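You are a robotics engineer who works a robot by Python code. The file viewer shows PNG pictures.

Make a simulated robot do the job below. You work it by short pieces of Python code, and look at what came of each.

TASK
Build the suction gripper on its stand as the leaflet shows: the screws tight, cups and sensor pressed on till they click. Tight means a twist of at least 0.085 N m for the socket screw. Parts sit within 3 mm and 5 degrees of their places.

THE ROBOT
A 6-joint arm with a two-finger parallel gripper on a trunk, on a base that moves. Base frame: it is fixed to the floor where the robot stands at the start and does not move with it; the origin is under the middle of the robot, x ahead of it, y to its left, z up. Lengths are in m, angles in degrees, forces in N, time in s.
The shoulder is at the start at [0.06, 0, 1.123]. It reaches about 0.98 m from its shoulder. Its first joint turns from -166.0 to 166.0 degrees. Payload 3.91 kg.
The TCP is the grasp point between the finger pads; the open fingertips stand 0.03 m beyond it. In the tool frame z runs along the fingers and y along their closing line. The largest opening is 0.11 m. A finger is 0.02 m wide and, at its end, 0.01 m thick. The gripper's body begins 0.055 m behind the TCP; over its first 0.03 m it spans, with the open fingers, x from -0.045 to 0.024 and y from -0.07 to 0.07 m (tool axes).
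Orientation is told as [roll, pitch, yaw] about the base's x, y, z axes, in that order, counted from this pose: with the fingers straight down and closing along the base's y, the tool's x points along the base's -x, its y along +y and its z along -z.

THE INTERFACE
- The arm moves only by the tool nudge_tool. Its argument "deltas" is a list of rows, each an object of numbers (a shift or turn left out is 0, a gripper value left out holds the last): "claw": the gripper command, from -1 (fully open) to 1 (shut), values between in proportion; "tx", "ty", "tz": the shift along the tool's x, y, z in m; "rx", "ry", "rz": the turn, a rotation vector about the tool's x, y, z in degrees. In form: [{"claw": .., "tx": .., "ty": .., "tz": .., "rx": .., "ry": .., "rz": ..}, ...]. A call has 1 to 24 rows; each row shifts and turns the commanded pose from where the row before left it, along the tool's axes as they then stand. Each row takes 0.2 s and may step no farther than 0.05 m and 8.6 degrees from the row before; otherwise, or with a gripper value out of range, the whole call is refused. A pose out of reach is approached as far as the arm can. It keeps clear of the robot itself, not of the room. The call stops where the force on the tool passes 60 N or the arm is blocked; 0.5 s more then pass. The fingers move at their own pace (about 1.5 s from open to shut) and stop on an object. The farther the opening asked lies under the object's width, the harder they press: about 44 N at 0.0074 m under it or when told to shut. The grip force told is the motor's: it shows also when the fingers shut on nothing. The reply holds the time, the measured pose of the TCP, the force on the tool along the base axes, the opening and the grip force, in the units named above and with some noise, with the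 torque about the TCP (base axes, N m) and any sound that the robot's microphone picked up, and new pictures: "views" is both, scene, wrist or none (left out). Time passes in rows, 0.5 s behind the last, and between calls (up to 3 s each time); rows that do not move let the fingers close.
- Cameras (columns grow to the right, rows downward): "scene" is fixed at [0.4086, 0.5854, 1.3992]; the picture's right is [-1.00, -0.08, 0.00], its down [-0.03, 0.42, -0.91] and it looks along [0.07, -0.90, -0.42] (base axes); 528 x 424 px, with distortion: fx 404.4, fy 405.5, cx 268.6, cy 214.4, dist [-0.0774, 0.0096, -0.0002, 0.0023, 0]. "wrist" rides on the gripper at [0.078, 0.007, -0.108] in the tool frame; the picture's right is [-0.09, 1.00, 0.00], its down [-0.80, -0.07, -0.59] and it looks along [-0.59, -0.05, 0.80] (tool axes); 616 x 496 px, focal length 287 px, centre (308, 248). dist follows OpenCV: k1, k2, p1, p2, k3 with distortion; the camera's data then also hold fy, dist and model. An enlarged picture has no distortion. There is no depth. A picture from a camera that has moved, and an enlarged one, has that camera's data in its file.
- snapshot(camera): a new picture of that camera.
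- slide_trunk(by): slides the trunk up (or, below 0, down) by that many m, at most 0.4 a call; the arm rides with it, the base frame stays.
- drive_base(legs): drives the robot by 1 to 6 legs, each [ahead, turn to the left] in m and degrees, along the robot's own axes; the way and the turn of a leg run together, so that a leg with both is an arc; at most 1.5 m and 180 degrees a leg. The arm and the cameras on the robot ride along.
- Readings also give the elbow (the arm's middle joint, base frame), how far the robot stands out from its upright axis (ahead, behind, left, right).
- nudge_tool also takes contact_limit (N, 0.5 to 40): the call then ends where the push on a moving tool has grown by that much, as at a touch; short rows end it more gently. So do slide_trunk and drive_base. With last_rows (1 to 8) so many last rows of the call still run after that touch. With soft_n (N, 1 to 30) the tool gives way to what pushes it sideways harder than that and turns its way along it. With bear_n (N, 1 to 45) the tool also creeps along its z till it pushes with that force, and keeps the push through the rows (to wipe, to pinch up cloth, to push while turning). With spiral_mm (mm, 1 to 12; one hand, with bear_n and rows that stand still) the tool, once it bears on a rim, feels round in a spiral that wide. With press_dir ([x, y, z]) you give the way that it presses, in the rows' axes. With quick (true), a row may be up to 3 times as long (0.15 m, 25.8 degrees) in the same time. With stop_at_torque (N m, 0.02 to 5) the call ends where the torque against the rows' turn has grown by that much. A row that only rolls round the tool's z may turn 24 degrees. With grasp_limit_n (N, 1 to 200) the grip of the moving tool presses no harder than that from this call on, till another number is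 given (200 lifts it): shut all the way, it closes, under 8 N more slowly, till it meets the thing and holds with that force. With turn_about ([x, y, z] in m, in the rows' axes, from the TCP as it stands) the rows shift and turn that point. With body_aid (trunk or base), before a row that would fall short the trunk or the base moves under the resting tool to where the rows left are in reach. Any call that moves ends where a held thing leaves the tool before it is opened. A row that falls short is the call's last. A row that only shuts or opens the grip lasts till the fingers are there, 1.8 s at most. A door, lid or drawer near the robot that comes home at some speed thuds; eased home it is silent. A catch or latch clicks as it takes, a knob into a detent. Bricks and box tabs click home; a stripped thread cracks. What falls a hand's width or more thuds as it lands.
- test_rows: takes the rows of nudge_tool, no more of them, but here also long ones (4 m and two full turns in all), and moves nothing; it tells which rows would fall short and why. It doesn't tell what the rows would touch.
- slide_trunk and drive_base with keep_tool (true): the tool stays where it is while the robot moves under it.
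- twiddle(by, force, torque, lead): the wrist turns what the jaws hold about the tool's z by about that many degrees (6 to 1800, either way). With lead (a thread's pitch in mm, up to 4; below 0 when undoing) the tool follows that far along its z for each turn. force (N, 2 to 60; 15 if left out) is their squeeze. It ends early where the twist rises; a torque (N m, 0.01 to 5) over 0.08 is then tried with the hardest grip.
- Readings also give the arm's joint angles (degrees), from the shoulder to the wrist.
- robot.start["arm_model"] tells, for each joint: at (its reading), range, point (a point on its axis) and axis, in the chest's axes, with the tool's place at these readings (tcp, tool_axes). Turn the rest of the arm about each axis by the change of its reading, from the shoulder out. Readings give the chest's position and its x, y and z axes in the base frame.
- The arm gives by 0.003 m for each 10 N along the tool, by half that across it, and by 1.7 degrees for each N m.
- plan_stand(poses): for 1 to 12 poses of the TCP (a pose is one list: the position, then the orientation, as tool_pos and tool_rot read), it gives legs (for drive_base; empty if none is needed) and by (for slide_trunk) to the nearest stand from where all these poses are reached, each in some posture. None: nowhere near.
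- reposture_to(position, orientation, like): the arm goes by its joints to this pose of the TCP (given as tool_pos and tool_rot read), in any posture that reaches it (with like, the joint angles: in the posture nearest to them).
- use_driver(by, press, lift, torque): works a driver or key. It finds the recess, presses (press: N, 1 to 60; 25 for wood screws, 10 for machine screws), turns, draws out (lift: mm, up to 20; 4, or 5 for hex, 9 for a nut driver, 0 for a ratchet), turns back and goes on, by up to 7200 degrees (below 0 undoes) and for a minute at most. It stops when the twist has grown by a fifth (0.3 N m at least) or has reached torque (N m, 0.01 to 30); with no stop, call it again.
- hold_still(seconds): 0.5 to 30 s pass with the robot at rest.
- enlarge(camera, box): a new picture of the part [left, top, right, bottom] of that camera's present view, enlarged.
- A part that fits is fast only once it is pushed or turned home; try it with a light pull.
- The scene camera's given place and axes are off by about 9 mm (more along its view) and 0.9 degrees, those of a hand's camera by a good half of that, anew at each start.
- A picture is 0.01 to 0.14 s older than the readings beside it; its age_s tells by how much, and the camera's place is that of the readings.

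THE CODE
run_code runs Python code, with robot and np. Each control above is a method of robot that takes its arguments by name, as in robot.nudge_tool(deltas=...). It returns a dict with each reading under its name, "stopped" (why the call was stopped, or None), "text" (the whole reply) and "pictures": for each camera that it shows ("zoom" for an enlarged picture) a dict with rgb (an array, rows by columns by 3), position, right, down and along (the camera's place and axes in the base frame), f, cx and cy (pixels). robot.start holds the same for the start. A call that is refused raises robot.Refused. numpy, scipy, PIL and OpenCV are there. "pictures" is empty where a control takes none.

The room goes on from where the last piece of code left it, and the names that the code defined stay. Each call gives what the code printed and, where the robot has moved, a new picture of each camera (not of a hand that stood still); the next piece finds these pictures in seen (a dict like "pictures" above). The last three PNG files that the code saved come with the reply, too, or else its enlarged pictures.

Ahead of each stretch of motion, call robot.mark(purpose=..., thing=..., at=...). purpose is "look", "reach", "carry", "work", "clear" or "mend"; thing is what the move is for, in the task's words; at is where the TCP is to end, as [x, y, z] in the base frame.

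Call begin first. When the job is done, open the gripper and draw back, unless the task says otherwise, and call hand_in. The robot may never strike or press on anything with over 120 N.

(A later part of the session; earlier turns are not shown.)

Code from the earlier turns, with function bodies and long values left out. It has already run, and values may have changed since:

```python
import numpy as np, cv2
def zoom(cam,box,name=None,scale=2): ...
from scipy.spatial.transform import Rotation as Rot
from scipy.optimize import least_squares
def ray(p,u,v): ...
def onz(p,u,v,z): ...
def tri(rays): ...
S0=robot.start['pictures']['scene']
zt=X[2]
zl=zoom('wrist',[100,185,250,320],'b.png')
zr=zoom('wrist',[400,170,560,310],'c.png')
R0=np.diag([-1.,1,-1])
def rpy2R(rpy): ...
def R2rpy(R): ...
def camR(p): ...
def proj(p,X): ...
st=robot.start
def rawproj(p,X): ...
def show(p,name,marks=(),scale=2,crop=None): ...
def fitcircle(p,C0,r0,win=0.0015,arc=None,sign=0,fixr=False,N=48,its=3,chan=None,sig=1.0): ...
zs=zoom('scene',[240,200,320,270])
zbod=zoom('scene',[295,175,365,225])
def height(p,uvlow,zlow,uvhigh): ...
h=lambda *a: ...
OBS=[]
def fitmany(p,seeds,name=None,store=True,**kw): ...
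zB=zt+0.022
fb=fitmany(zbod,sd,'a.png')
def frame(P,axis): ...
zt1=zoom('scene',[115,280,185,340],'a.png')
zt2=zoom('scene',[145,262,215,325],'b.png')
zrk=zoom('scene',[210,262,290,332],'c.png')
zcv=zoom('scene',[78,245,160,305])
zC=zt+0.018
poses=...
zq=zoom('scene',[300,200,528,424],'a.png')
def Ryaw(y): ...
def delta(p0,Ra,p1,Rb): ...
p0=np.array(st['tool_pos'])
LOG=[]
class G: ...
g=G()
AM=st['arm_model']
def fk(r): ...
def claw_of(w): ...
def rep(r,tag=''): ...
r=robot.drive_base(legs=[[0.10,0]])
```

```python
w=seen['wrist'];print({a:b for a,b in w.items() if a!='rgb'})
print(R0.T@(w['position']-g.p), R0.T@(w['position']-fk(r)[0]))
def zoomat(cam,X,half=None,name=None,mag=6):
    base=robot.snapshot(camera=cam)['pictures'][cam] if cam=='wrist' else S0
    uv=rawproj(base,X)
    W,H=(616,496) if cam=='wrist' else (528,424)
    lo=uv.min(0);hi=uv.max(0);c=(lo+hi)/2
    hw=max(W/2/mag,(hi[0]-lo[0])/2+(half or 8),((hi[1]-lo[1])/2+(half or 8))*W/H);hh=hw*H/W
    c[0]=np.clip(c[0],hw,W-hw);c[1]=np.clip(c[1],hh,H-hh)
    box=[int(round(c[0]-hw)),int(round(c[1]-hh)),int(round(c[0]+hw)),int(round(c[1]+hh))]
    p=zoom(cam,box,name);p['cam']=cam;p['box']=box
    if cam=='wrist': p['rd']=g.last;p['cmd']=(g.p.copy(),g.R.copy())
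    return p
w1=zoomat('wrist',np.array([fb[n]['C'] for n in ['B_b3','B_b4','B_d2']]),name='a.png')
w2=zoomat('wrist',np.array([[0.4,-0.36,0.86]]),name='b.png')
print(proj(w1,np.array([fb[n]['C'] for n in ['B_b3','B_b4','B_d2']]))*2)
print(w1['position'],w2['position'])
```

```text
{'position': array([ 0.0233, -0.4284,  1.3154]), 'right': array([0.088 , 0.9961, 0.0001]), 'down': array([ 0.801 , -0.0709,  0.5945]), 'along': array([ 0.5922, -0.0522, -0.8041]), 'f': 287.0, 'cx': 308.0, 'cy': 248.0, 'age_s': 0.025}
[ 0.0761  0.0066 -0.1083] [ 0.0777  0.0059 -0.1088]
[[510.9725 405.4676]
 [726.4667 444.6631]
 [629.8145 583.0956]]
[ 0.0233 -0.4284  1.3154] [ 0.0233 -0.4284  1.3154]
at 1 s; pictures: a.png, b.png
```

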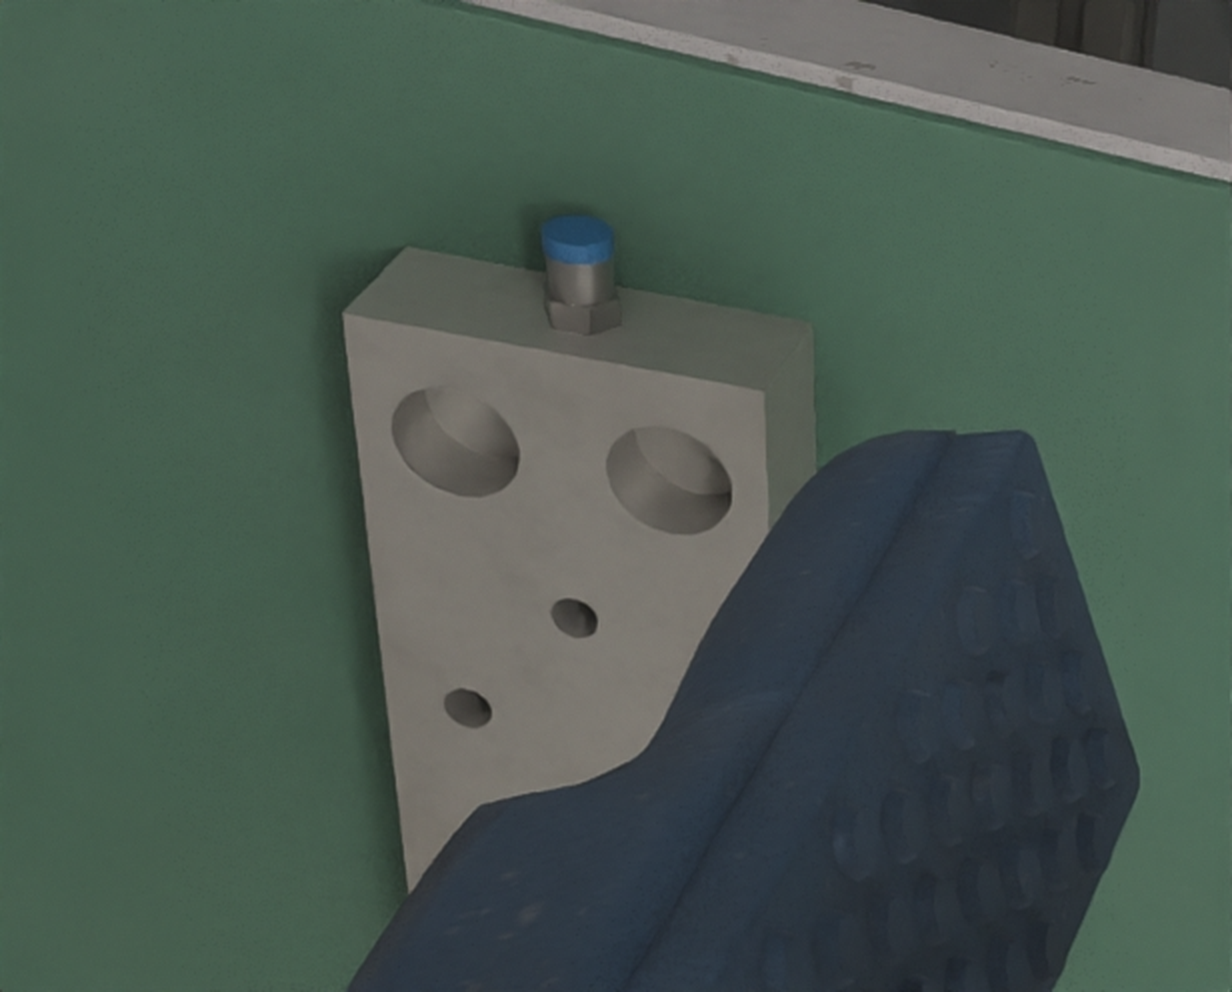

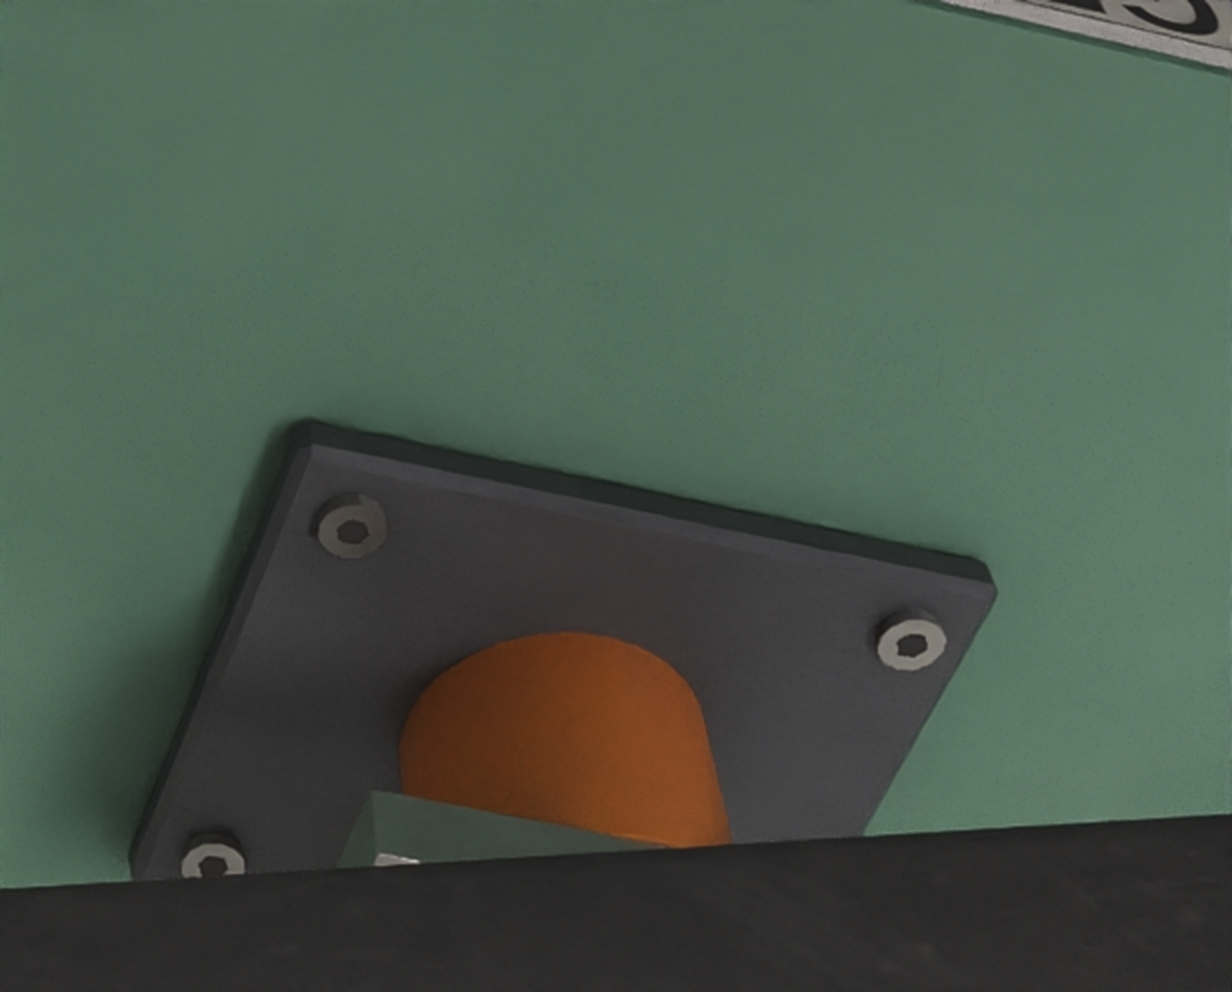

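```python
sd={}
for n,uv,rr in [('B_b3',(455,441),.0088),('B_b4',(669,480),.0088),('B_d2',(574,617),.0033),('B_s3',(467,708),.0034)]: sd[n]=(onz(w1,*h(*uv),zB),rr)
f=fitmany(w1,sd)
print('width',np.linalg.norm(onz(w1,*h(344,314),zB)-onz(w1,*h(764,391),zB)))
zF=zt+0.011
f=fitmany(w2,{n:(onz(w2,*h(*uv),zF),0.0025) for n,uv in [('F1',(352,531)),('F2',(911,645))]},win=0.001)
f=fitmany(zs,{n:(onz(zs,*h(*uv),zF),0.0025) for n,uv in [('F1',(785,483)),('F2',(617,703)),('F3',(255,620))]},win=0.001)
for p in (zs,zbod,zcv,zt1,zt2,zrk): p['cam']='scene'

def path_rows(vias,Rend=None,claw=None,vmax=0.045,wmax=8.0,rot=(0,1),clawspan=(0,1),blend=0.04,nmin=2,tail=0):
    P=[g.p.copy()]+[np.array(v,float) for v in vias]
    pts=[P[0]]
    for i in range(1,len(P)-1):
        a,b,c=P[i-1],P[i],P[i+1];la,lc=np.linalg.norm(b-a),np.linalg.norm(c-b)
        d=min(blend,la*(0.5 if i>1 else 0.7),lc*(0.5 if i<len(P)-2 else 0.7))
        A=b+(a-b)/la*d;C=b+(c-b)/lc*d
        for t in np.linspace(0,1,12): pts.append((1-t)**2*A+2*t*(1-t)*b+t*t*C)
    pts.append(P[-1]);pts=np.array(pts)
    s=np.r_[0,np.cumsum(np.linalg.norm(np.diff(pts,axis=0),axis=1)+1e-9)];L=s[-1]
    Rend=g.R if Rend is None else Rend
    rv=Rot.from_matrix(g.R.T@Rend).as_rotvec()
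    for n in range(nmin,80):
        v=np.ones(n);k=min(3,n//2)
        for j in range(k): v[j]=v[-1-j]=(j+1)/(k+1)
        u=np.r_[0,np.cumsum(v)]/v.sum();tt=np.linspace(0,1,n+1)
        ur=np.clip((u-rot[0])/(rot[1]-rot[0]),0,1)
        if np.diff(u).max()*L<=vmax and np.diff(ur).max()*np.degrees(np.linalg.norm(rv))<=wmax: break
    Q=np.c_[[np.interp(u*L,s,pts[:,k]) for k in range(3)]].T
    Rs=[g.R@Rot.from_rotvec(rv*x).as_matrix() for x in ur]
    rows=[]
    for i in range(n):
        d=delta(Q[i],Rs[i],Q[i+1],Rs[i+1])
        if claw is not None and u[i+1]>=clawspan[0]: d['claw']=claw
        rows.append(d)
    rows+=[{} for _ in range(tail)]
    return rows,Q[-1],Rs[-1]
def move(vias,Rend=None,claw=None,tag='',test=False,opts={},**kw):
    rows,p,R=path_rows(vias,Rend,claw,**kw)
    if test:
        print(len(rows),'rows',robot.test_rows(deltas=rows[:24])['text']);return
    for i in range(0,len(rows),24):
        r=robot.nudge_tool(deltas=rows[i:i+24],**opts)
        if r['stopped']: break
    if r['stopped']: g.p=np.array(r['tool_pos']);g.R=R
    else: g.p,g.R=p,R
    if claw is not None: g.claw=claw
    rep(r,tag+' (%d rows)'%len(rows));return r
g.p=np.array([0.1003,-0.4348,1.2068]);g.R=R0.copy()
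Bc=np.array([0.299,-0.697,zB])
move([[Bc[0],Bc[1],0.975]],Ryaw(-17.1),claw_of(0.075),test=True)
robot.mark(purpose='reach',thing='body block',at=[0.299,-0.697,0.885])
r=move([[Bc[0]-0.005,Bc[1]+0.005,1.03],[Bc[0],Bc[1],0.975]],Ryaw(-17.1),claw_of(0.075))
```

```text
B_b3 [ 0.2329 -0.6972  0.8734] d=17.70 res=0.045
B_b4 [ 0.2417 -0.6688  0.8734] d=17.70 res=0.053
B_d2 [ 0.2629 -0.6909  0.8734] d=6.72 res=0.043
B_s3 [ 0.2768 -0.7128  0.8734] d=6.92 res=0.061
width 0.057291304839778144
F1 [ 0.401  -0.4055  0.8624] d=5.23 res=0.064
F2 [ 0.4354 -0.3085  0.8624] d=5.35 res=0.094
F1 [ 0.3948 -0.3976  0.8624] d=5.21 res=0.089
F2 [ 0.4294 -0.2996  0.8624] d=5.43 res=0.106
F3 [ 0.5083 -0.3276  0.8624] d=5.40 res=0.130
12 rows every row is in reach
 (13 rows) t=4.5 pos [ 0.2963 -0.697   0.9761] rot [0.1, 0.2, -17.0] | meas-cmd mm [-2.7  0.   1.1] fk-cmd [-1.9  1.   1.1] fkrot [  0.13   0.17 -16.96]
    F [0.1, 0.5, 0.6] T [-0.02, 0.0, -0.01] w 0.0751 gf 0.0 j [78.8, 58.1, 0.0, 56.8, -0.1, 65.3, -61.8] chest [0.0994, 0.001, 1.1231]
    STOP: None | ["joints allow a turn about the tool's z of: [230.0, -110.0]"]
at 4 s; pictures: scene, wrist
```

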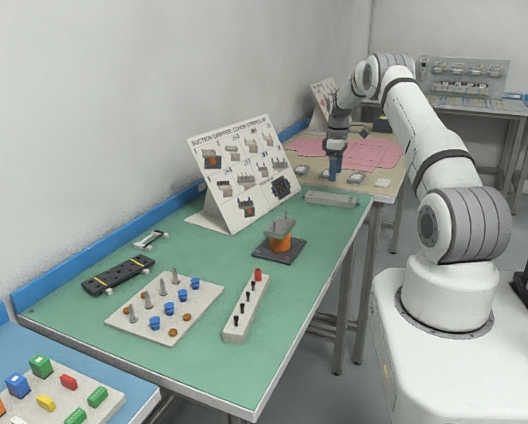

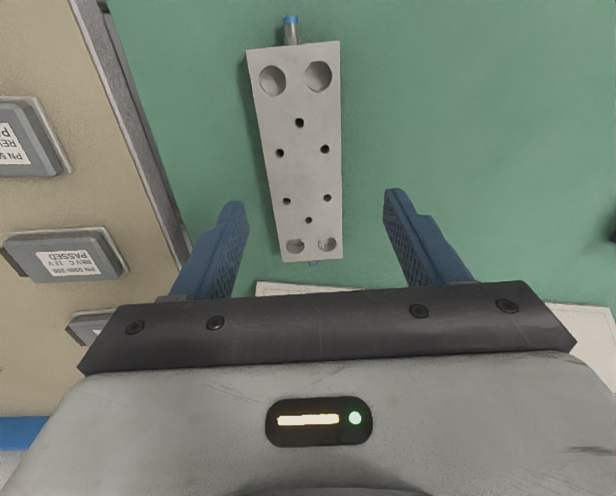

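```python
w=seen['wrist']
sd0={'B_b3':(272,79),'B_b4':(317,75),'B_d2':(299,122),'B_s3':(280,153),'B_s4':(324,149),'B_s1':(287,201),'B_s2':(327,198),'B_d1':(308,220),'B_b1':(295,246),'B_b2':(327,244)}
rad=lambda n:.0088 if '_b' in n else .0034
PP={n:onz(w,*uv,zB) for n,uv in sd0.items()}
for grp,nm in [(['B_b3','B_b4','B_d2','B_s3','B_s4'],'a.png'),(['B_s1','B_s2','B_d1','B_b1','B_b2'],None)]:
    p=zoomat('wrist',np.array([PP[n] for n in grp]),half=20)
    fitmany(p,{n:(PP[n],rad(n)) for n in grp},nm)
fl=zoom('wrist',[190,185,293,268],'b.png');fr=zoom('wrist',[350,170,453,253],'c.png')
```

```text
B_b3 [ 0.2376 -0.6966  0.8734] d=17.64 res=0.024
B_b4 [ 0.2464 -0.6684  0.8734] d=17.62 res=0.036
B_d2 [ 0.2674 -0.6904  0.8734] d=6.75 res=0.019
B_s3 [ 0.2812 -0.7123  0.8734] d=6.96 res=0.027
B_s4 [ 0.2912 -0.6803  0.8734] d=6.97 res=0.022
B_s1 [ 0.3189 -0.724   0.8734] d=6.97 res=0.016
B_s2 [ 0.3288 -0.692   0.8734] d=6.97 res=0.019
B_d1 [ 0.3426 -0.7138  0.8734] d=6.79 res=0.019
B_b1 [ 0.3636 -0.7358  0.8734] d=17.57 res=0.023
B_b2 [ 0.3723 -0.7076  0.8734] d=17.54 res=0.035
at 4 s; pictures: a.png, b.png, c.png
```

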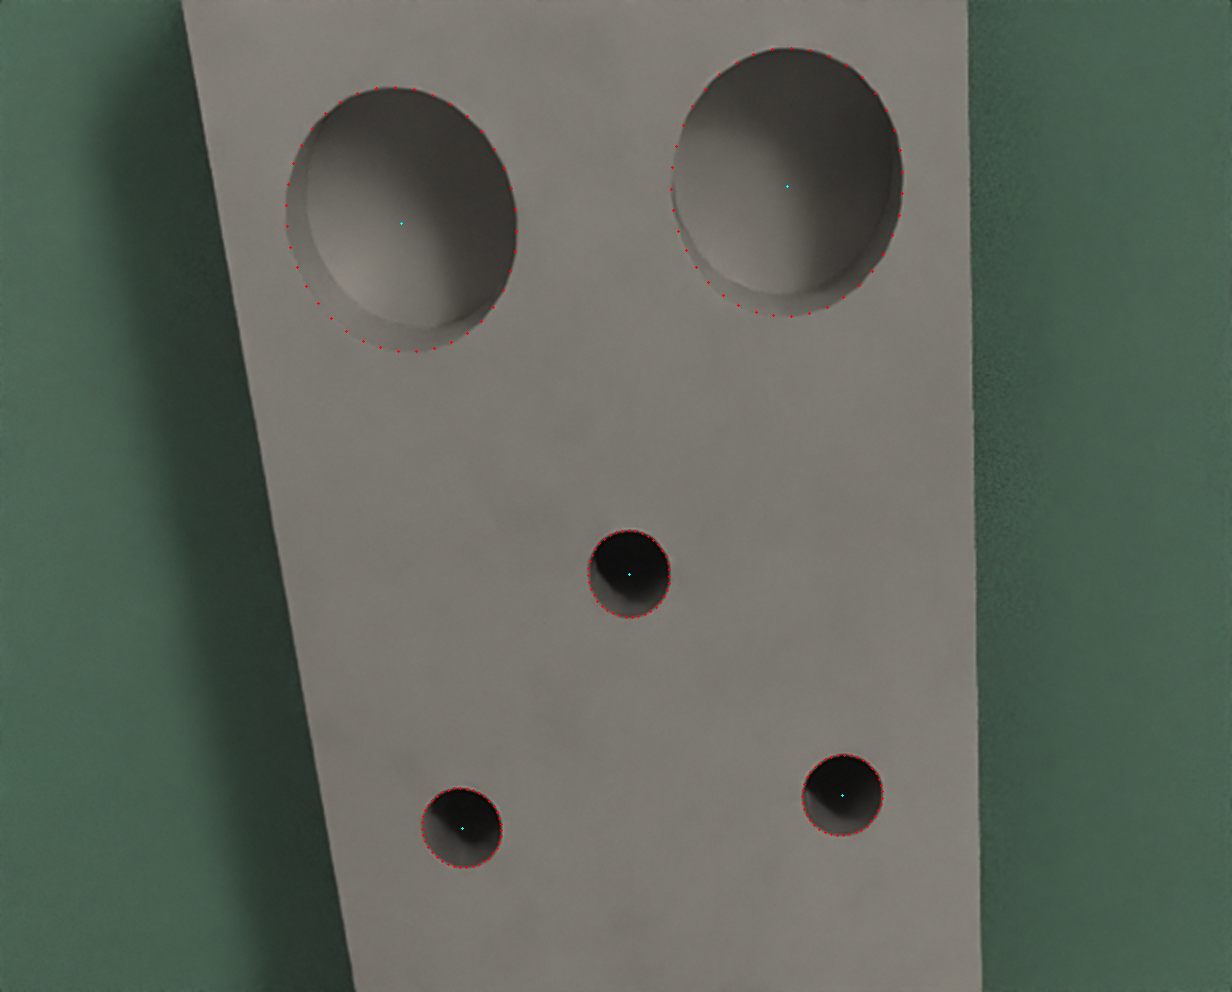

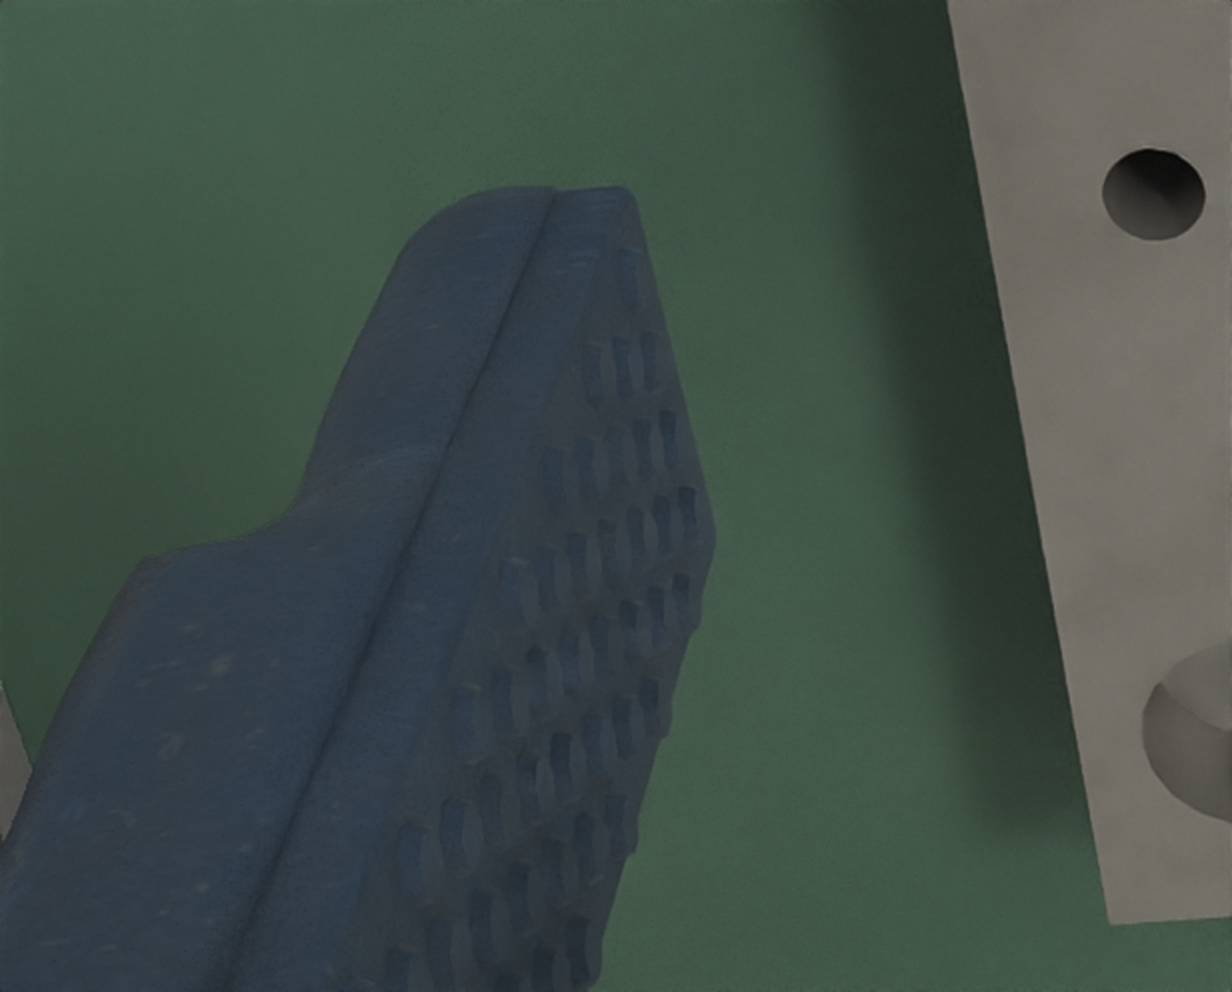

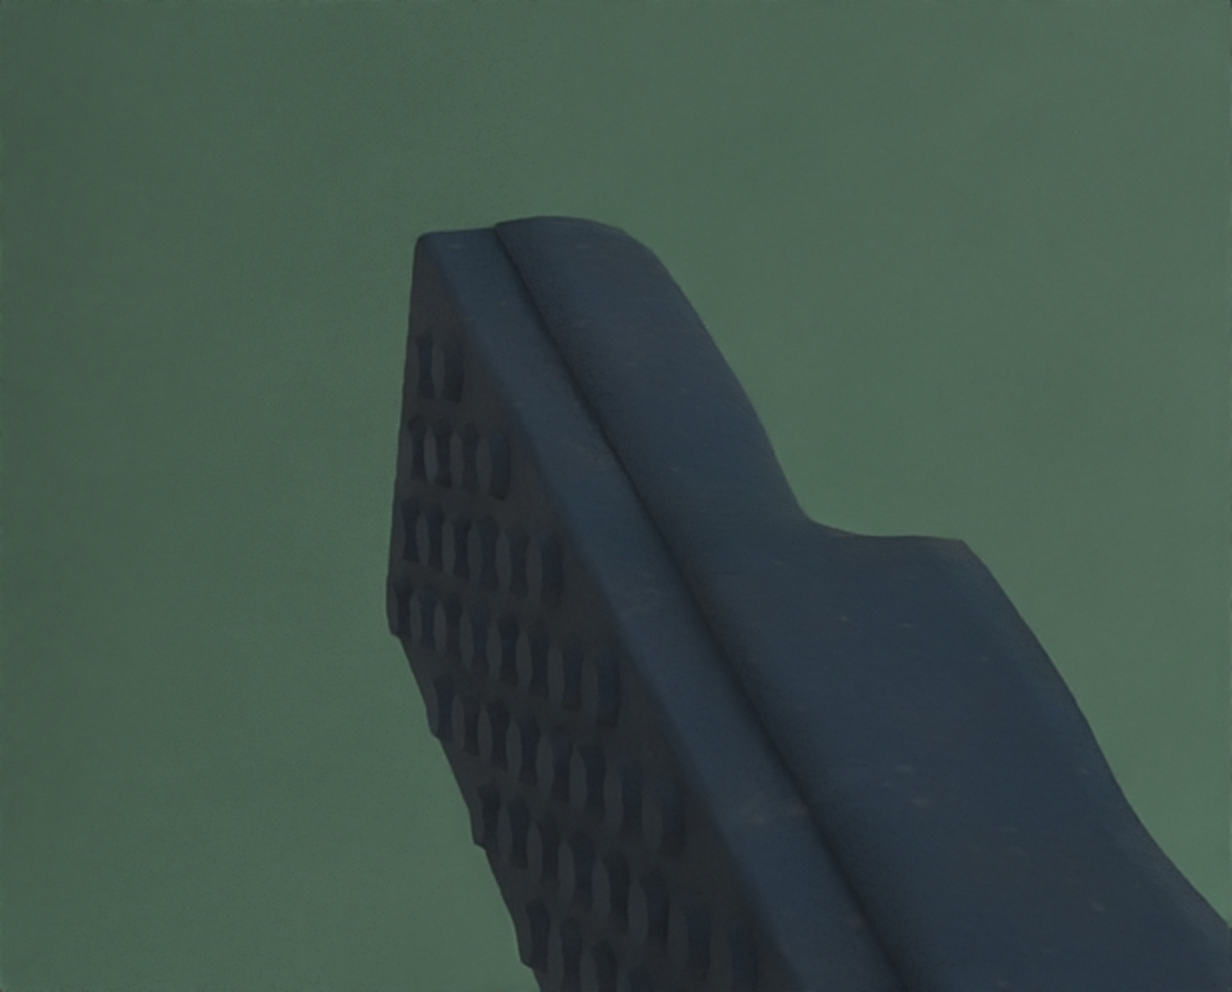

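```python
a5=np.radians(5);tl=np.radians(36.5)
al=np.array([-np.sin(tl)*np.cos(a5),-np.sin(tl)*np.sin(a5),np.cos(tl)]);ri=np.array([-np.sin(a5),np.cos(a5),0])
RM0=np.array([ri,np.cross(al,ri),al]).T; TM0=np.array([0.078*np.cos(a5),0.078*np.sin(a5),-0.108])
FING=[(zl,0.1101,(1,-1),h(885,131)),(zl,0.1101,(-1,-1),h(951,347)),(zr,0.1101,(1,1),h(177,122)),(zr,0.1101,(-1,1),h(143,345)),
      (fl,0.0751,(1,-1),h(634,185)),(fl,0.0751,(-1,-1),h(718,540)),(fr,0.0751,(1,1),h(416,234)),(fr,0.0751,(-1,1),h(386,600))]
def local(n,L=0.0667):
    o,k=n.split('_')
    T={'b1':(L,-.015),'b2':(L,.015),'b3':(-L,-.015),'b4':(-L,.015),'d1':(.04,0),'d2':(-.04,0),'s1':(.02,-.017),'s2':(.02,.017),'s3':(-.02,-.017),'s4':(-.02,.017),'c':(0,0)}
    x,y=T[k]
    if o in('S','V'): x=-x      # named from the far end in the scene picture
    if o=='V': pass
    return np.array([x,y,0.])
def Rz(d): return Rot.from_euler('z',d,degrees=True).as_matrix()
OBJ={'B':[0.304,-0.70,zB,-17.1],'S':[0.457,-0.37,0.924,70.3],'V':[0.835,-0.2,zC,57.1]}
PTS={'F1':[0.401,-0.4055,zF],'F2':[0.4354,-0.3085,zF],'F3':[0.514,-0.336,zF]}
g.mount=np.zeros(6);g.sc=np.zeros(6);g.L=0.0667;g.fing=np.zeros(3);g.views={}
def vkey(p): return p['rd']['clock']
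def poseMeas(p):
    r=p['rd'];out=[(np.array(r['tool_pos']),rpy2R(r['tool_rot']),0.0006,0.10)]
    Rc=camR(p);Rt=Rc@RM0.T;out.append((p['position']-Rt@TM0,Rt,0.0006,0.10))
    return out
def mountT(m=None):
    m=g.mount if m is None else m
    return TM0+m[:3],RM0@Rot.from_rotvec(m[3:]).as_matrix()
def sceneT(s=None):
    s=g.sc if s is None else s
    return S0['position']+s[:3],camR(S0)@Rot.from_rotvec(s[3:]).as_matrix()
def withpose(p,pos,Rc):
    q=dict(p);q['position']=pos;q['right'],q['down'],q['along']=Rc.T;return q
def toolcam(p): return withpose(p,*mountT())
def scam(p): return withpose(p,*sceneT())
def wcam(p,pose=None):
    tp,tR=pose if pose is not None else g.views[vkey(p)]
    t,Rm=mountT();return withpose(p,tp+tR@t,tR@Rm)
def pin(p,pos,Rc,X):
    c=(X-pos)@Rc;return np.array([p['cx']+p['f']*c[0]/c[2],p['cy']+p['f']*c[1]/c[2]])
EXTRA=[]
def BA(verbose=True):
    vs={}
    for p,n,uv in OBS:
        if p['cam']=='wrist': vs.setdefault(vkey(p),p)
    vk=list(vs);ms={k:poseMeas(vs[k]) for k in vk}
    on=list(OBJ);pn=list(PTS)
    x0=np.r_[g.mount,g.sc,g.L,g.fing,np.concatenate([np.r_[OBJ[k][:3],np.radians(OBJ[k][3])] for k in on]),np.concatenate([PTS[k] for k in pn]),np.zeros(6*len(vk))]
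    def unpack(x):
        i=16;O={};P={};V={}
        for k in on: O[k]=x[i:i+4];i+=4
        for k in pn: P[k]=x[i:i+3];i+=3
        for k in vk: V[k]=(ms[k][0][0]+x[i:i+3],Rot.from_rotvec(x[i+3:i+6]).as_matrix()@ms[k][0][1]);i+=6
        return O,P,V
    def res(x,det=False):
        O,P,V=unpack(x);t,Rm=mountT(x[:6]);sp,sR=sceneT(x[6:12]);R_=[];D=[]
        R_+=[x[:3]/0.004,x[3:6]/np.radians(.5),x[6:9]/0.008,x[9:12]/np.radians(.8),[(x[12]-0.0667)/0.001],x[13:16]/0.0004]
        OR={k:np.array([[np.cos(v[3]),-np.sin(v[3]),0],[np.sin(v[3]),np.cos(v[3]),0],[0,0,1]]) for k,v in O.items()}
        for p,n,uv in OBS:
            X=P[n] if n in P else O[n.split('_')[0]][:3]+OR[n.split('_')[0]]@local(n,x[12])
            if p['cam']=='wrist':
                tp,tR=V[vkey(p)];e=pin(p,tp+tR@t,tR@Rm,X)-uv;s=0.5
            else: e=pin(p,sp,sR,X)-uv;s=0.4
            R_.append(e/s);D.append((p['cam'],n,e))
        for p,w,(sx,sy),uv in FING:
            X=np.array([sx*(0.01+x[13]),sy*(w/2+x[14]),0.03+x[15]]);e=pin(p,t,Rm,X)-uv
            R_.append(e/(p['f']/1722*(2 if sx>0 else 4)));D.append(('fing',(sx,sy),e))
        for k in vk:
            for mp,mR,s1,s2 in ms[k]:
                R_+=[(V[k][0]-mp)/s1,Rot.from_matrix(V[k][1]@mR.T).as_rotvec()/np.radians(s2)]
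        for k in pn: R_.append((P[k]-PTS[k])/0.05)
        for f in EXTRA: R_.append(np.atleast_1d(f(O,P,V)))
        return D if det else np.concatenate(R_)
    sol=least_squares(res,x0,x_scale=1e-3,loss='soft_l1',f_scale=2)
    x=sol.x;O,P,V=unpack(x);g.mount=x[:6];g.sc=x[6:12];g.L=x[12];g.fing=x[13:16];g.views.update(V)
    sd=np.sqrt(np.diag(np.linalg.inv(sol.jac.T@sol.jac)))
    for k in on: OBJ[k]=[*O[k][:3],np.degrees(O[k][3])]
    for k in pn: PTS[k]=list(P[k])
    if verbose:
        print('cost %.1f n %d'%(sol.cost,len(sol.fun)),'mount mm',x[:3]*1000,'±',np.round(sd[:3]*1000,2),'deg',np.degrees(x[3:6]),'±',np.round(np.degrees(sd[3:6]),2))
        print('scene mm',x[6:9]*1000,'deg',np.degrees(x[9:12]),'L',round(x[12],5),'fing',x[13:16]*1000)
        for i,k in enumerate(on): print(k,np.array(OBJ[k]),'±',np.round(sd[16+4*i:19+4*i]*1000,2))
        D=res(x,True)
        for c in('wrist','scene','fing'): print(c,'rms px',np.sqrt(np.mean([e@e for cc,n,e in D if cc==c])).round(2),[(n,np.round(e,1)) for cc,n,e in D if cc==c and np.linalg.norm(e)>(4 if c=='fing' else 1.5)])
EXTRA.append(lambda O,P,V:[(O['B'][2]-0.022-(O['V'][2]-0.018))/0.0005,(P['F1'][2]-P['F2'][2])/0.0002,(P['F1'][2]-P['F3'][2])/0.0002])
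BA()
print(PTS)
for k,(tp,tR) in g.views.items(): print(k,tp,R2rpy(tR))
print(poseMeas(OBS[-1][0])[1][0],R2rpy(poseMeas(OBS[-1][0])[1][1]))
```

```text
cost 13.3 n 156 mount mm [ 1.1583 -4.4437 -1.8396] ± [0.6  0.35 1.  ] deg [-0.2732  0.3898 -0.174 ] ± [0.12 0.11 0.08]
scene mm [ 6.419  -6.3918  0.7419] deg [ 0.0202 -0.1199 -0.0918] L 0.06699 fing [-0.3977  0.3702  0.0197]
B [  0.3049  -0.7062   0.8718 -16.8906] ± [0.67 0.54 1.18]
S [ 0.4602 -0.3694  0.9248 70.4814] ± [1.14 4.62 2.48]
V [ 0.8386 -0.2005  0.8682 57.2718] ± [1.52 1.92 1.28]
wrist rms px 0.12 []
scene rms px 0.17 []
fing rms px 1.59 []
{'F1': [np.float64(0.40348419809607455), np.float64(-0.40594775759944696), np.float64(0.8625792922558544)], 'F2': [np.float64(0.43785488513868764), np.float64(-0.30788828421606657), np.float64(0.862531022802437)], 'F3': [np.float64(0.5169547565055659), np.float64(-0.3354518465293896), np.float64(0.8625792840224927)]}
1.4 [ 0.1003 -0.435   1.2073] [-0.0432  0.0985 -0.0489]
4.5 [ 0.2964 -0.6966  0.977 ] [  0.0894   0.1616 -17.0351]
[ 0.2966 -0.696   0.9779] [  0.0884   0.1153 -17.0751]
at 4 s; pictures: none, as the robot has not moved
```

```python
def sync():
    k=g.last['clock']
    if k in g.views: g.p,g.R=g.views[k][0].copy(),g.views[k][1].copy()
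sync()
B=OBJ['B']
robot.mark(purpose='reach',thing='body block',at=[B[0],B[1],0.886])
r=move([[B[0],B[1],0.93],[B[0],B[1],0.886]],Ryaw(B[3]),vmax=0.03,rot=(0,0.6))
def objpts(o,names): 
    O=OBJ[o];return {n:np.array(O[:3])+Rz(O[3])@local(n,g.L) for n in names}
def predzoom(X,pose=None,half=20,name=None,mag=6):
    base=robot.snapshot(camera='wrist')['pictures']['wrist']
    pose=pose or (g.p,g.R)
    uv=proj(wcam(base,pose),X);W,H=616,496
    lo=uv.min(0);hi=uv.max(0);c=(lo+hi)/2
    hw=max(W/2/mag,(hi[0]-lo[0])/2+half,((hi[1]-lo[1])/2+half)*W/H);hw=min(hw,W/2);hh=hw*H/W
    c[0]=np.clip(c[0],hw,W-hw);c[1]=np.clip(c[1],hh,H-hh)
    box=[int(round(c[0]-hw)),int(round(c[1]-hh)),int(round(c[0]+hw)),int(round(c[1]+hh))]
    p=zoom('wrist',box,name);p['cam']='wrist';p['rd']=g.last;p['cmd']=(g.p.copy(),g.R.copy());p['box']=box
    return p,wcam(p,pose)
def measure(seeds,name=None,store=True,half=25,pose=None,**kw):
    p,q=predzoom(np.array([s[0] for s in seeds.values()]),half=half,pose=pose)
    out=fitmany(q,seeds,name,store=False,**kw)
    if store:
        for n,f in out.items(): OBS.append((p,n,f['uv']))
    return out,p
P=objpts('B',['B_b3','B_b4','B_d2','B_s3','B_s4','B_s1','B_s2','B_d1'])
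o,p=measure({n:(P[n],rad(n)) for n in ['B_b3','B_b4','B_d2']},'a.png',half=30)
o,p=measure({n:(P[n],rad(n)) for n in ['B_s3','B_s4','B_s1','B_s2','B_d1']},'b.png',half=12)
```

```text
(6 rows) t=6.2 pos [ 0.3061 -0.7078  0.8842] rot [0.1, 0.2, -17.0] | meas-cmd mm [ 1.2 -1.6 -1.8] fk-cmd [ 0.8 -0.2 -3.1] fkrot [  0.22   0.23 -17.04]
    F [-0.1, 0.0, -0.6] T [0.0, 0.02, -0.03] w 0.0751 gf 0.0 j [78.3, 67.6, 0.0, 52.5, -0.1, 60.2, -61.2] chest [0.0995, 0.0009, 1.1231]
    STOP: None | ["joints allow a turn about the tool's z of: [230.0, -110.0]"]
B_b3 [ 0.236  -0.7002  0.8718] d=18.01 res=0.024
B_b4 [ 0.2447 -0.6712  0.8718] d=18.02 res=0.037
B_d2 [ 0.2664 -0.6935  0.8718] d=6.96 res=0.016
B_s3 [ 0.2809 -0.7158  0.8718] d=7.18 res=0.012
B_s4 [ 0.2908 -0.6829  0.8718] d=7.17 res=0.011
B_s1 [ 0.3196 -0.7275  0.8718] d=7.18 res=0.014
B_s2 [ 0.3295 -0.6946  0.8718] d=7.18 res=0.013
B_d1 [ 0.344  -0.7169  0.8718] d=6.98 res=0.024
at 6 s; pictures: scene, wrist, a.png, b.png
```

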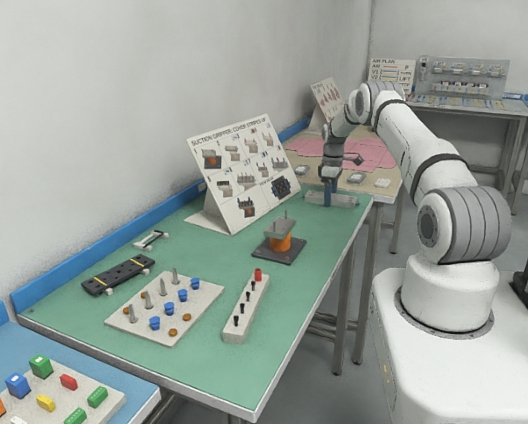

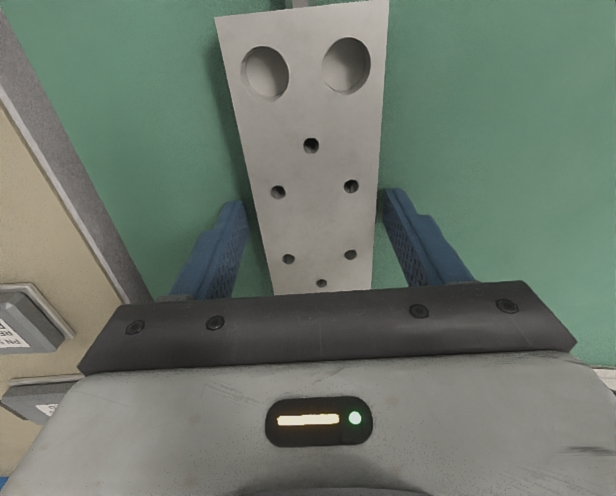

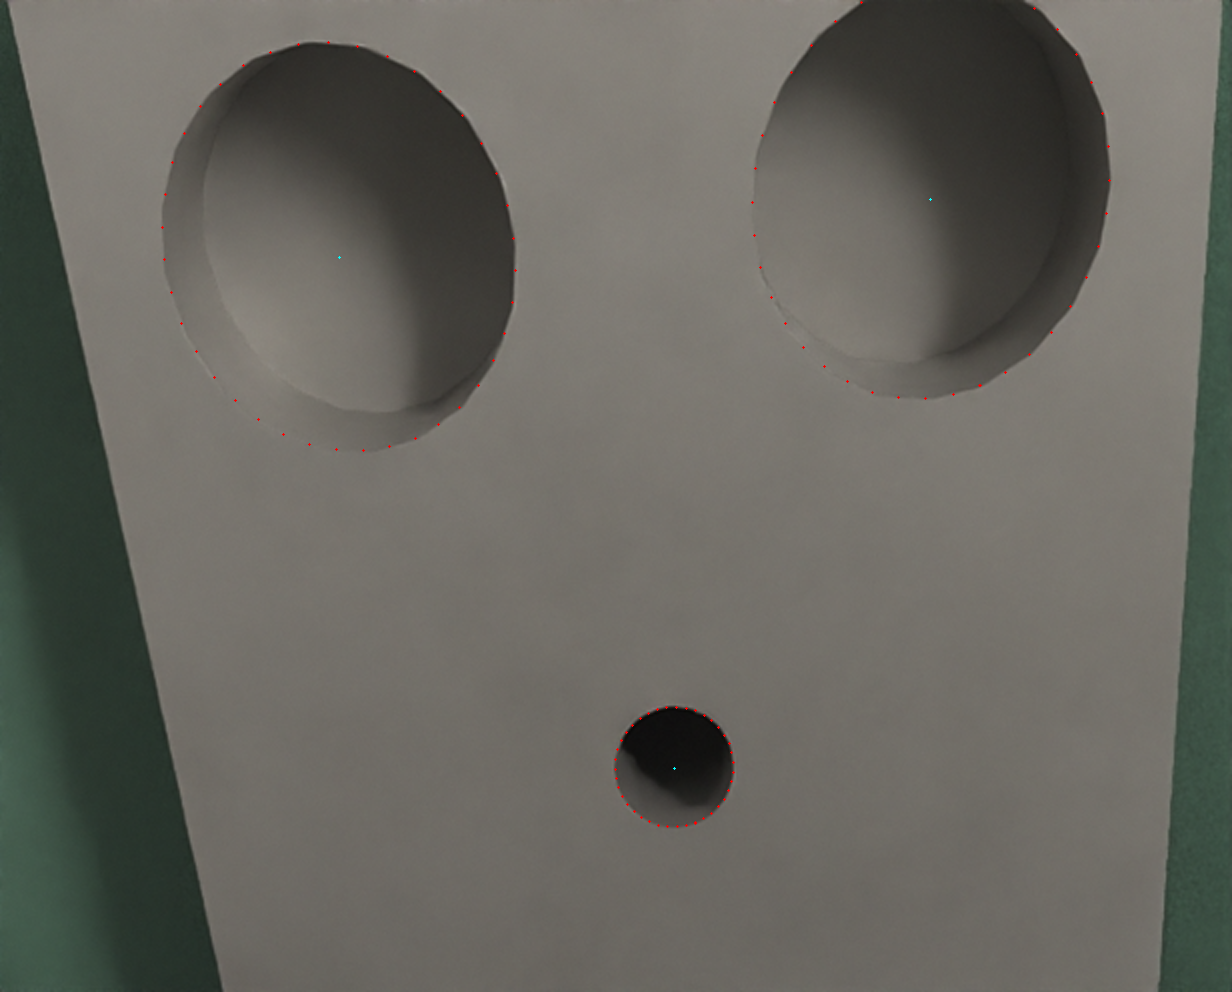

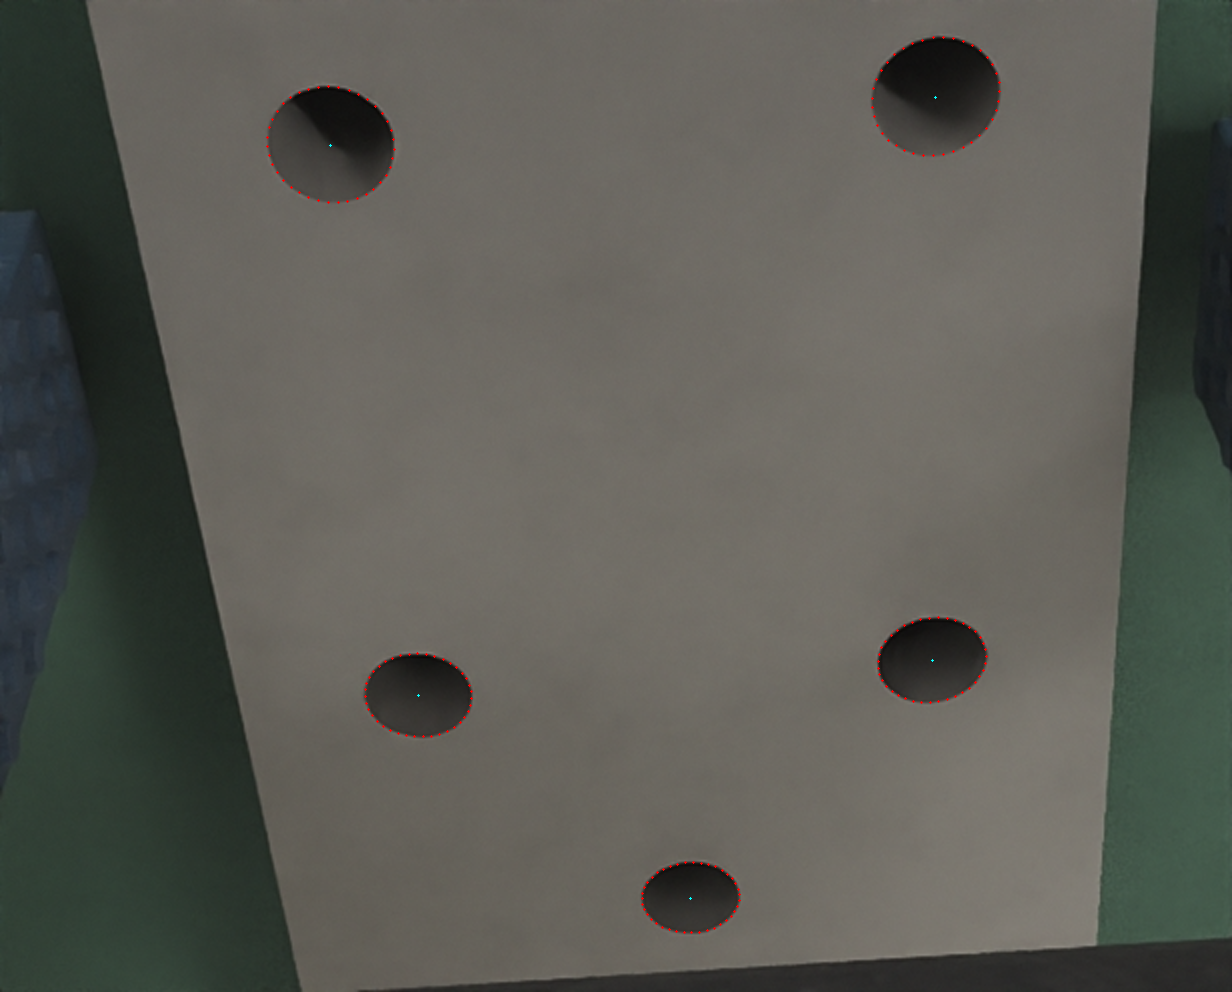

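```python
BA()
for k,(tp,tR) in g.views.items(): print(k,tp,R2rpy(tR))
print('picture pose',poseMeas(OBS[-1][0])[1][0],R2rpy(poseMeas(OBS[-1][0])[1][1]), 'cmd',g.p)
print(robot.snapshot(camera='wrist')['taken'])
def grip(claw,tag='grip',**opts):
    r=robot.nudge_tool(deltas=[{'claw':claw}],**opts);g.claw=claw;rep(r,tag);return r
r=grip(1.0)
```

```text
cost 17.0 n 184 mount mm [ 1.3036 -4.4347 -1.7758] ± [0.56 0.28 0.99] deg [-0.3298  0.3921 -0.1816] ± [0.08 0.09 0.08]
scene mm [ 7.082  -6.4494  0.6477] deg [ 0.0206 -0.1164 -0.0926] L 0.067 fing [-0.3923  0.3727  0.0192]
B [  0.3054  -0.7064   0.8717 -16.8887] ± [0.6  0.37 1.06]
S [ 0.4608 -0.3695  0.9247 70.4792] ± [1.04 4.57 2.43]
V [ 0.8393 -0.2007  0.8681 57.2711] ± [1.37 1.82 1.16]
wrist rms px 0.13 []
scene rms px 0.17 []
fing rms px 1.63 []
1.4 [ 0.1003 -0.435   1.2072] [-0.044   0.0997 -0.0451]
4.5 [ 0.2969 -0.6968  0.9768] [  0.09     0.1585 -17.0379]
6.2 [ 0.306  -0.7078  0.8845] [  0.1192   0.2026 -17.0393]
picture pose [ 0.3073 -0.7081  0.8846] [  0.1438   0.2036 -17.087 ] cmd [ 0.3049 -0.7062  0.886 ]

grip t=7.3 pos [ 0.306  -0.7073  0.884 ] rot [-0.3, 0.0, -17.0] | meas-cmd mm [ 1.1 -1.1 -2. ] fk-cmd [ 0.9 -0.6 -2.9] fkrot [ -0.22  -0.02 -17.04]
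    F [-0.1, -0.6, 0.1] T [0.07, -0.03, -0.06] w 0.0573 gf 44.4 j [78.3, 67.3, 0.0, 53.1, -0.1, 59.4, -61.2] chest [0.0995, 0.0009, 1.1231]
    STOP: None | ['mean force: [0.15, 0.14, 0.22]', "joints allow a turn about the tool's z of: [230.0, -110.0]"]
at 7 s; pictures: scene, wrist
```

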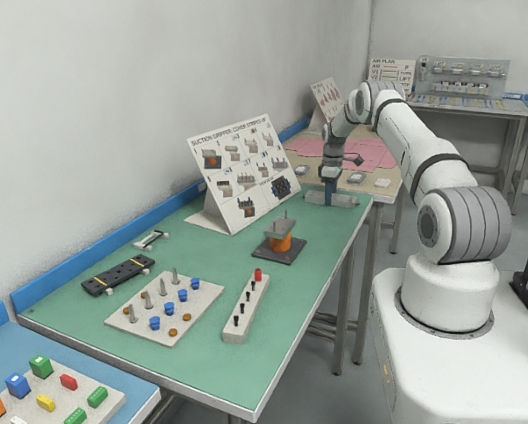

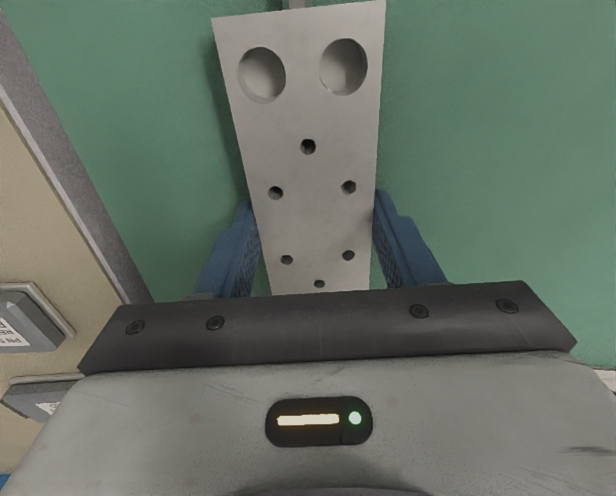

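```python
g.p=np.array([0.3061,-0.7075,0.8843]);g.R=Ryaw(-17.04)
robot.mark(purpose='carry',thing='body block onto the stand',at=[0.461,-0.371,0.96])
r=move([[0.306,-0.7075,0.98],[0.45,-0.475,1.02]],Ryaw(-3),rot=(0.3,1),blend=0.06)
OBJ['S'][1]=-0.371;OBJ['S'][2]=0.9255
```

```text
(11 rows) t=10.1 pos [ 0.4496 -0.4748  1.0203] rot [0.0, -0.1, -2.8] | meas-cmd mm [-0.4  0.2  0.3] fk-cmd [ 0.5  1.6 -0.2] fkrot [-0.11 -0.16 -2.86]
    F [0.2, 0.2, -6.0] T [0.0, -0.03, -0.04] w 0.0573 gf 43.3 j [58.5, 33.1, 0.0, 97.6, 0.1, 49.1, -55.7] chest [0.0997, 0.0006, 1.123]
    STOP: None | ["joints allow a turn about the tool's z of: [220.0, -110.0]"]
at 10 s; pictures: scene, wrist
```

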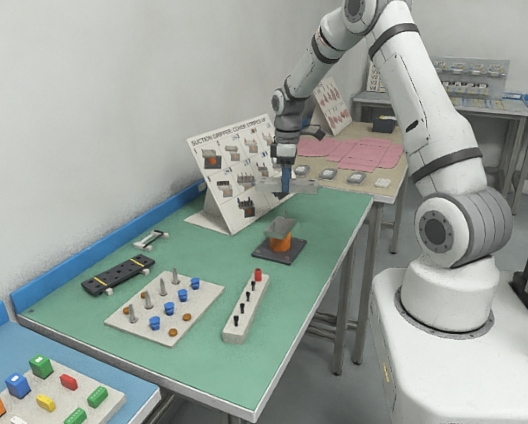

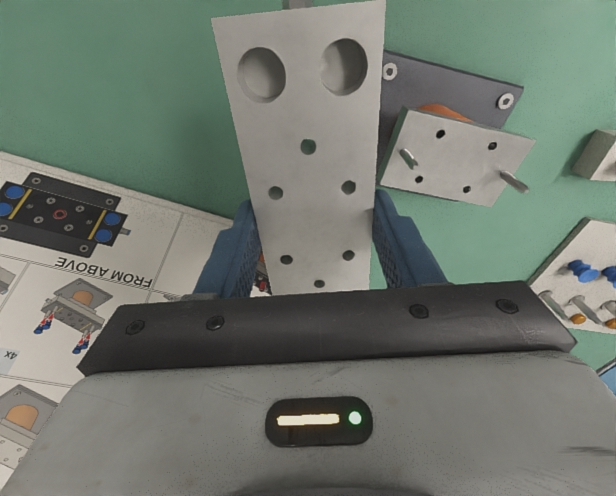

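```python
P=objpts('S',['S_s1','S_s2','S_s3','S_s4'])
o,p=measure({n:(P[n],0.0029) for n in P},'a.png',half=30,win=0.002)
o,p=measure({n:(np.array(PTS[n]),0.0026) for n in ['F1','F2']},None,half=15,win=0.0014)
BA()
print(g.views[g.last['clock']][0],R2rpy(g.views[g.last['clock']][1]))
def inhand(o,names,T0,rads,name=None,groups=None):
    # T0: (pos, R) of the object in the tool frame, first guess. Works in a pseudo world where the tool is at identity-down.
    pose=(np.zeros(3),R0)
    pos,Ro=R0@T0[0],R0@T0[1]
    obs=[]
    for gi,grp in enumerate(groups or [names]):
        seeds={n:(pos+Ro@local(n,g.L),rads(n)) for n in grp}
        p,q=predzoom(np.array([s[0] for s in seeds.values()]),pose=pose,half=32 if any('_b' in n for n in grp) else 14)
        for n,(C,rr) in seeds.items():
            f=fitcircle(q,C,rr,win=min(0.0018,rr*.55));obs.append((q,n,f['uv'],f['res']))
    def res(x):
        Rr=Rot.from_rotvec(x[3:]).as_matrix()@Ro
        return np.concatenate([proj(q,pos+x[:3]+Rr@local(n,g.L))[0]-uv for q,n,uv,_ in obs])
    s=least_squares(res,np.zeros(6),x_scale=1e-3,loss='soft_l1')
    Rr=Rot.from_rotvec(s.x[3:]).as_matrix()@Ro;pp=pos+s.x[:3]
    print('in hand (x fwd,y left,z up) mm',pp*1000,'rpy',Rot.from_matrix(Rr).as_euler('xyz',degrees=True),'rms',np.sqrt(np.mean(s.fun**2)).round(2))
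    return R0.T@pp,R0.T@Rr
TB=inhand('B',None,(np.array([0.001,0,0.0125]),R0.T),rad,groups=[['B_b3','B_b4','B_d2'],['B_s3','B_s4','B_s1','B_s2','B_d1']])
z=zoom('wrist',[0,160,140,270],'b.png')
```

```text
S_s1 [ 0.4702 -0.3964  0.9255] d=6.12 res=0.023
S_s2 [ 0.4384 -0.3851  0.9255] d=6.16 res=0.024
S_s3 [ 0.4835 -0.3589  0.9255] d=6.09 res=0.028
S_s4 [ 0.4517 -0.3476  0.9255] d=6.11 res=0.023
F1 [ 0.4044 -0.4063  0.8626] d=5.42 res=0.096
F2 [ 0.4392 -0.3082  0.8625] d=5.48 res=0.084
cost 20.5 n 208 mount mm [ 1.3465 -4.3721 -1.7365] ± [0.55 0.26 0.98] deg [-0.3509  0.3697 -0.1589] ± [0.07 0.08 0.07]
scene mm [ 8.9235 -6.654   1.3059] deg [-0.0035 -0.0472 -0.0753] L 0.067 fing [-0.392   0.369   0.0198]
B [  0.3056  -0.7065   0.8718 -16.9229] ± [0.59 0.34 1.05]
S [ 0.4614 -0.3709  0.9243 70.5443] ± [0.71 0.38 1.07]
V [ 0.8401 -0.2013  0.8682 57.1879] ± [1.02 1.54 1.15]
wrist rms px 0.13 []
scene rms px 0.18 []
fing rms px 1.57 []
[ 0.45   -0.4743  1.0202] [-0.0865 -0.0951 -2.8502]
in hand (x fwd,y left,z up) mm [ -0.6775  -0.1453 -12.644 ] rpy [ 0.157  -0.0351  0.0914] rms 0.05
at 10 s; pictures: a.png, b.png
```

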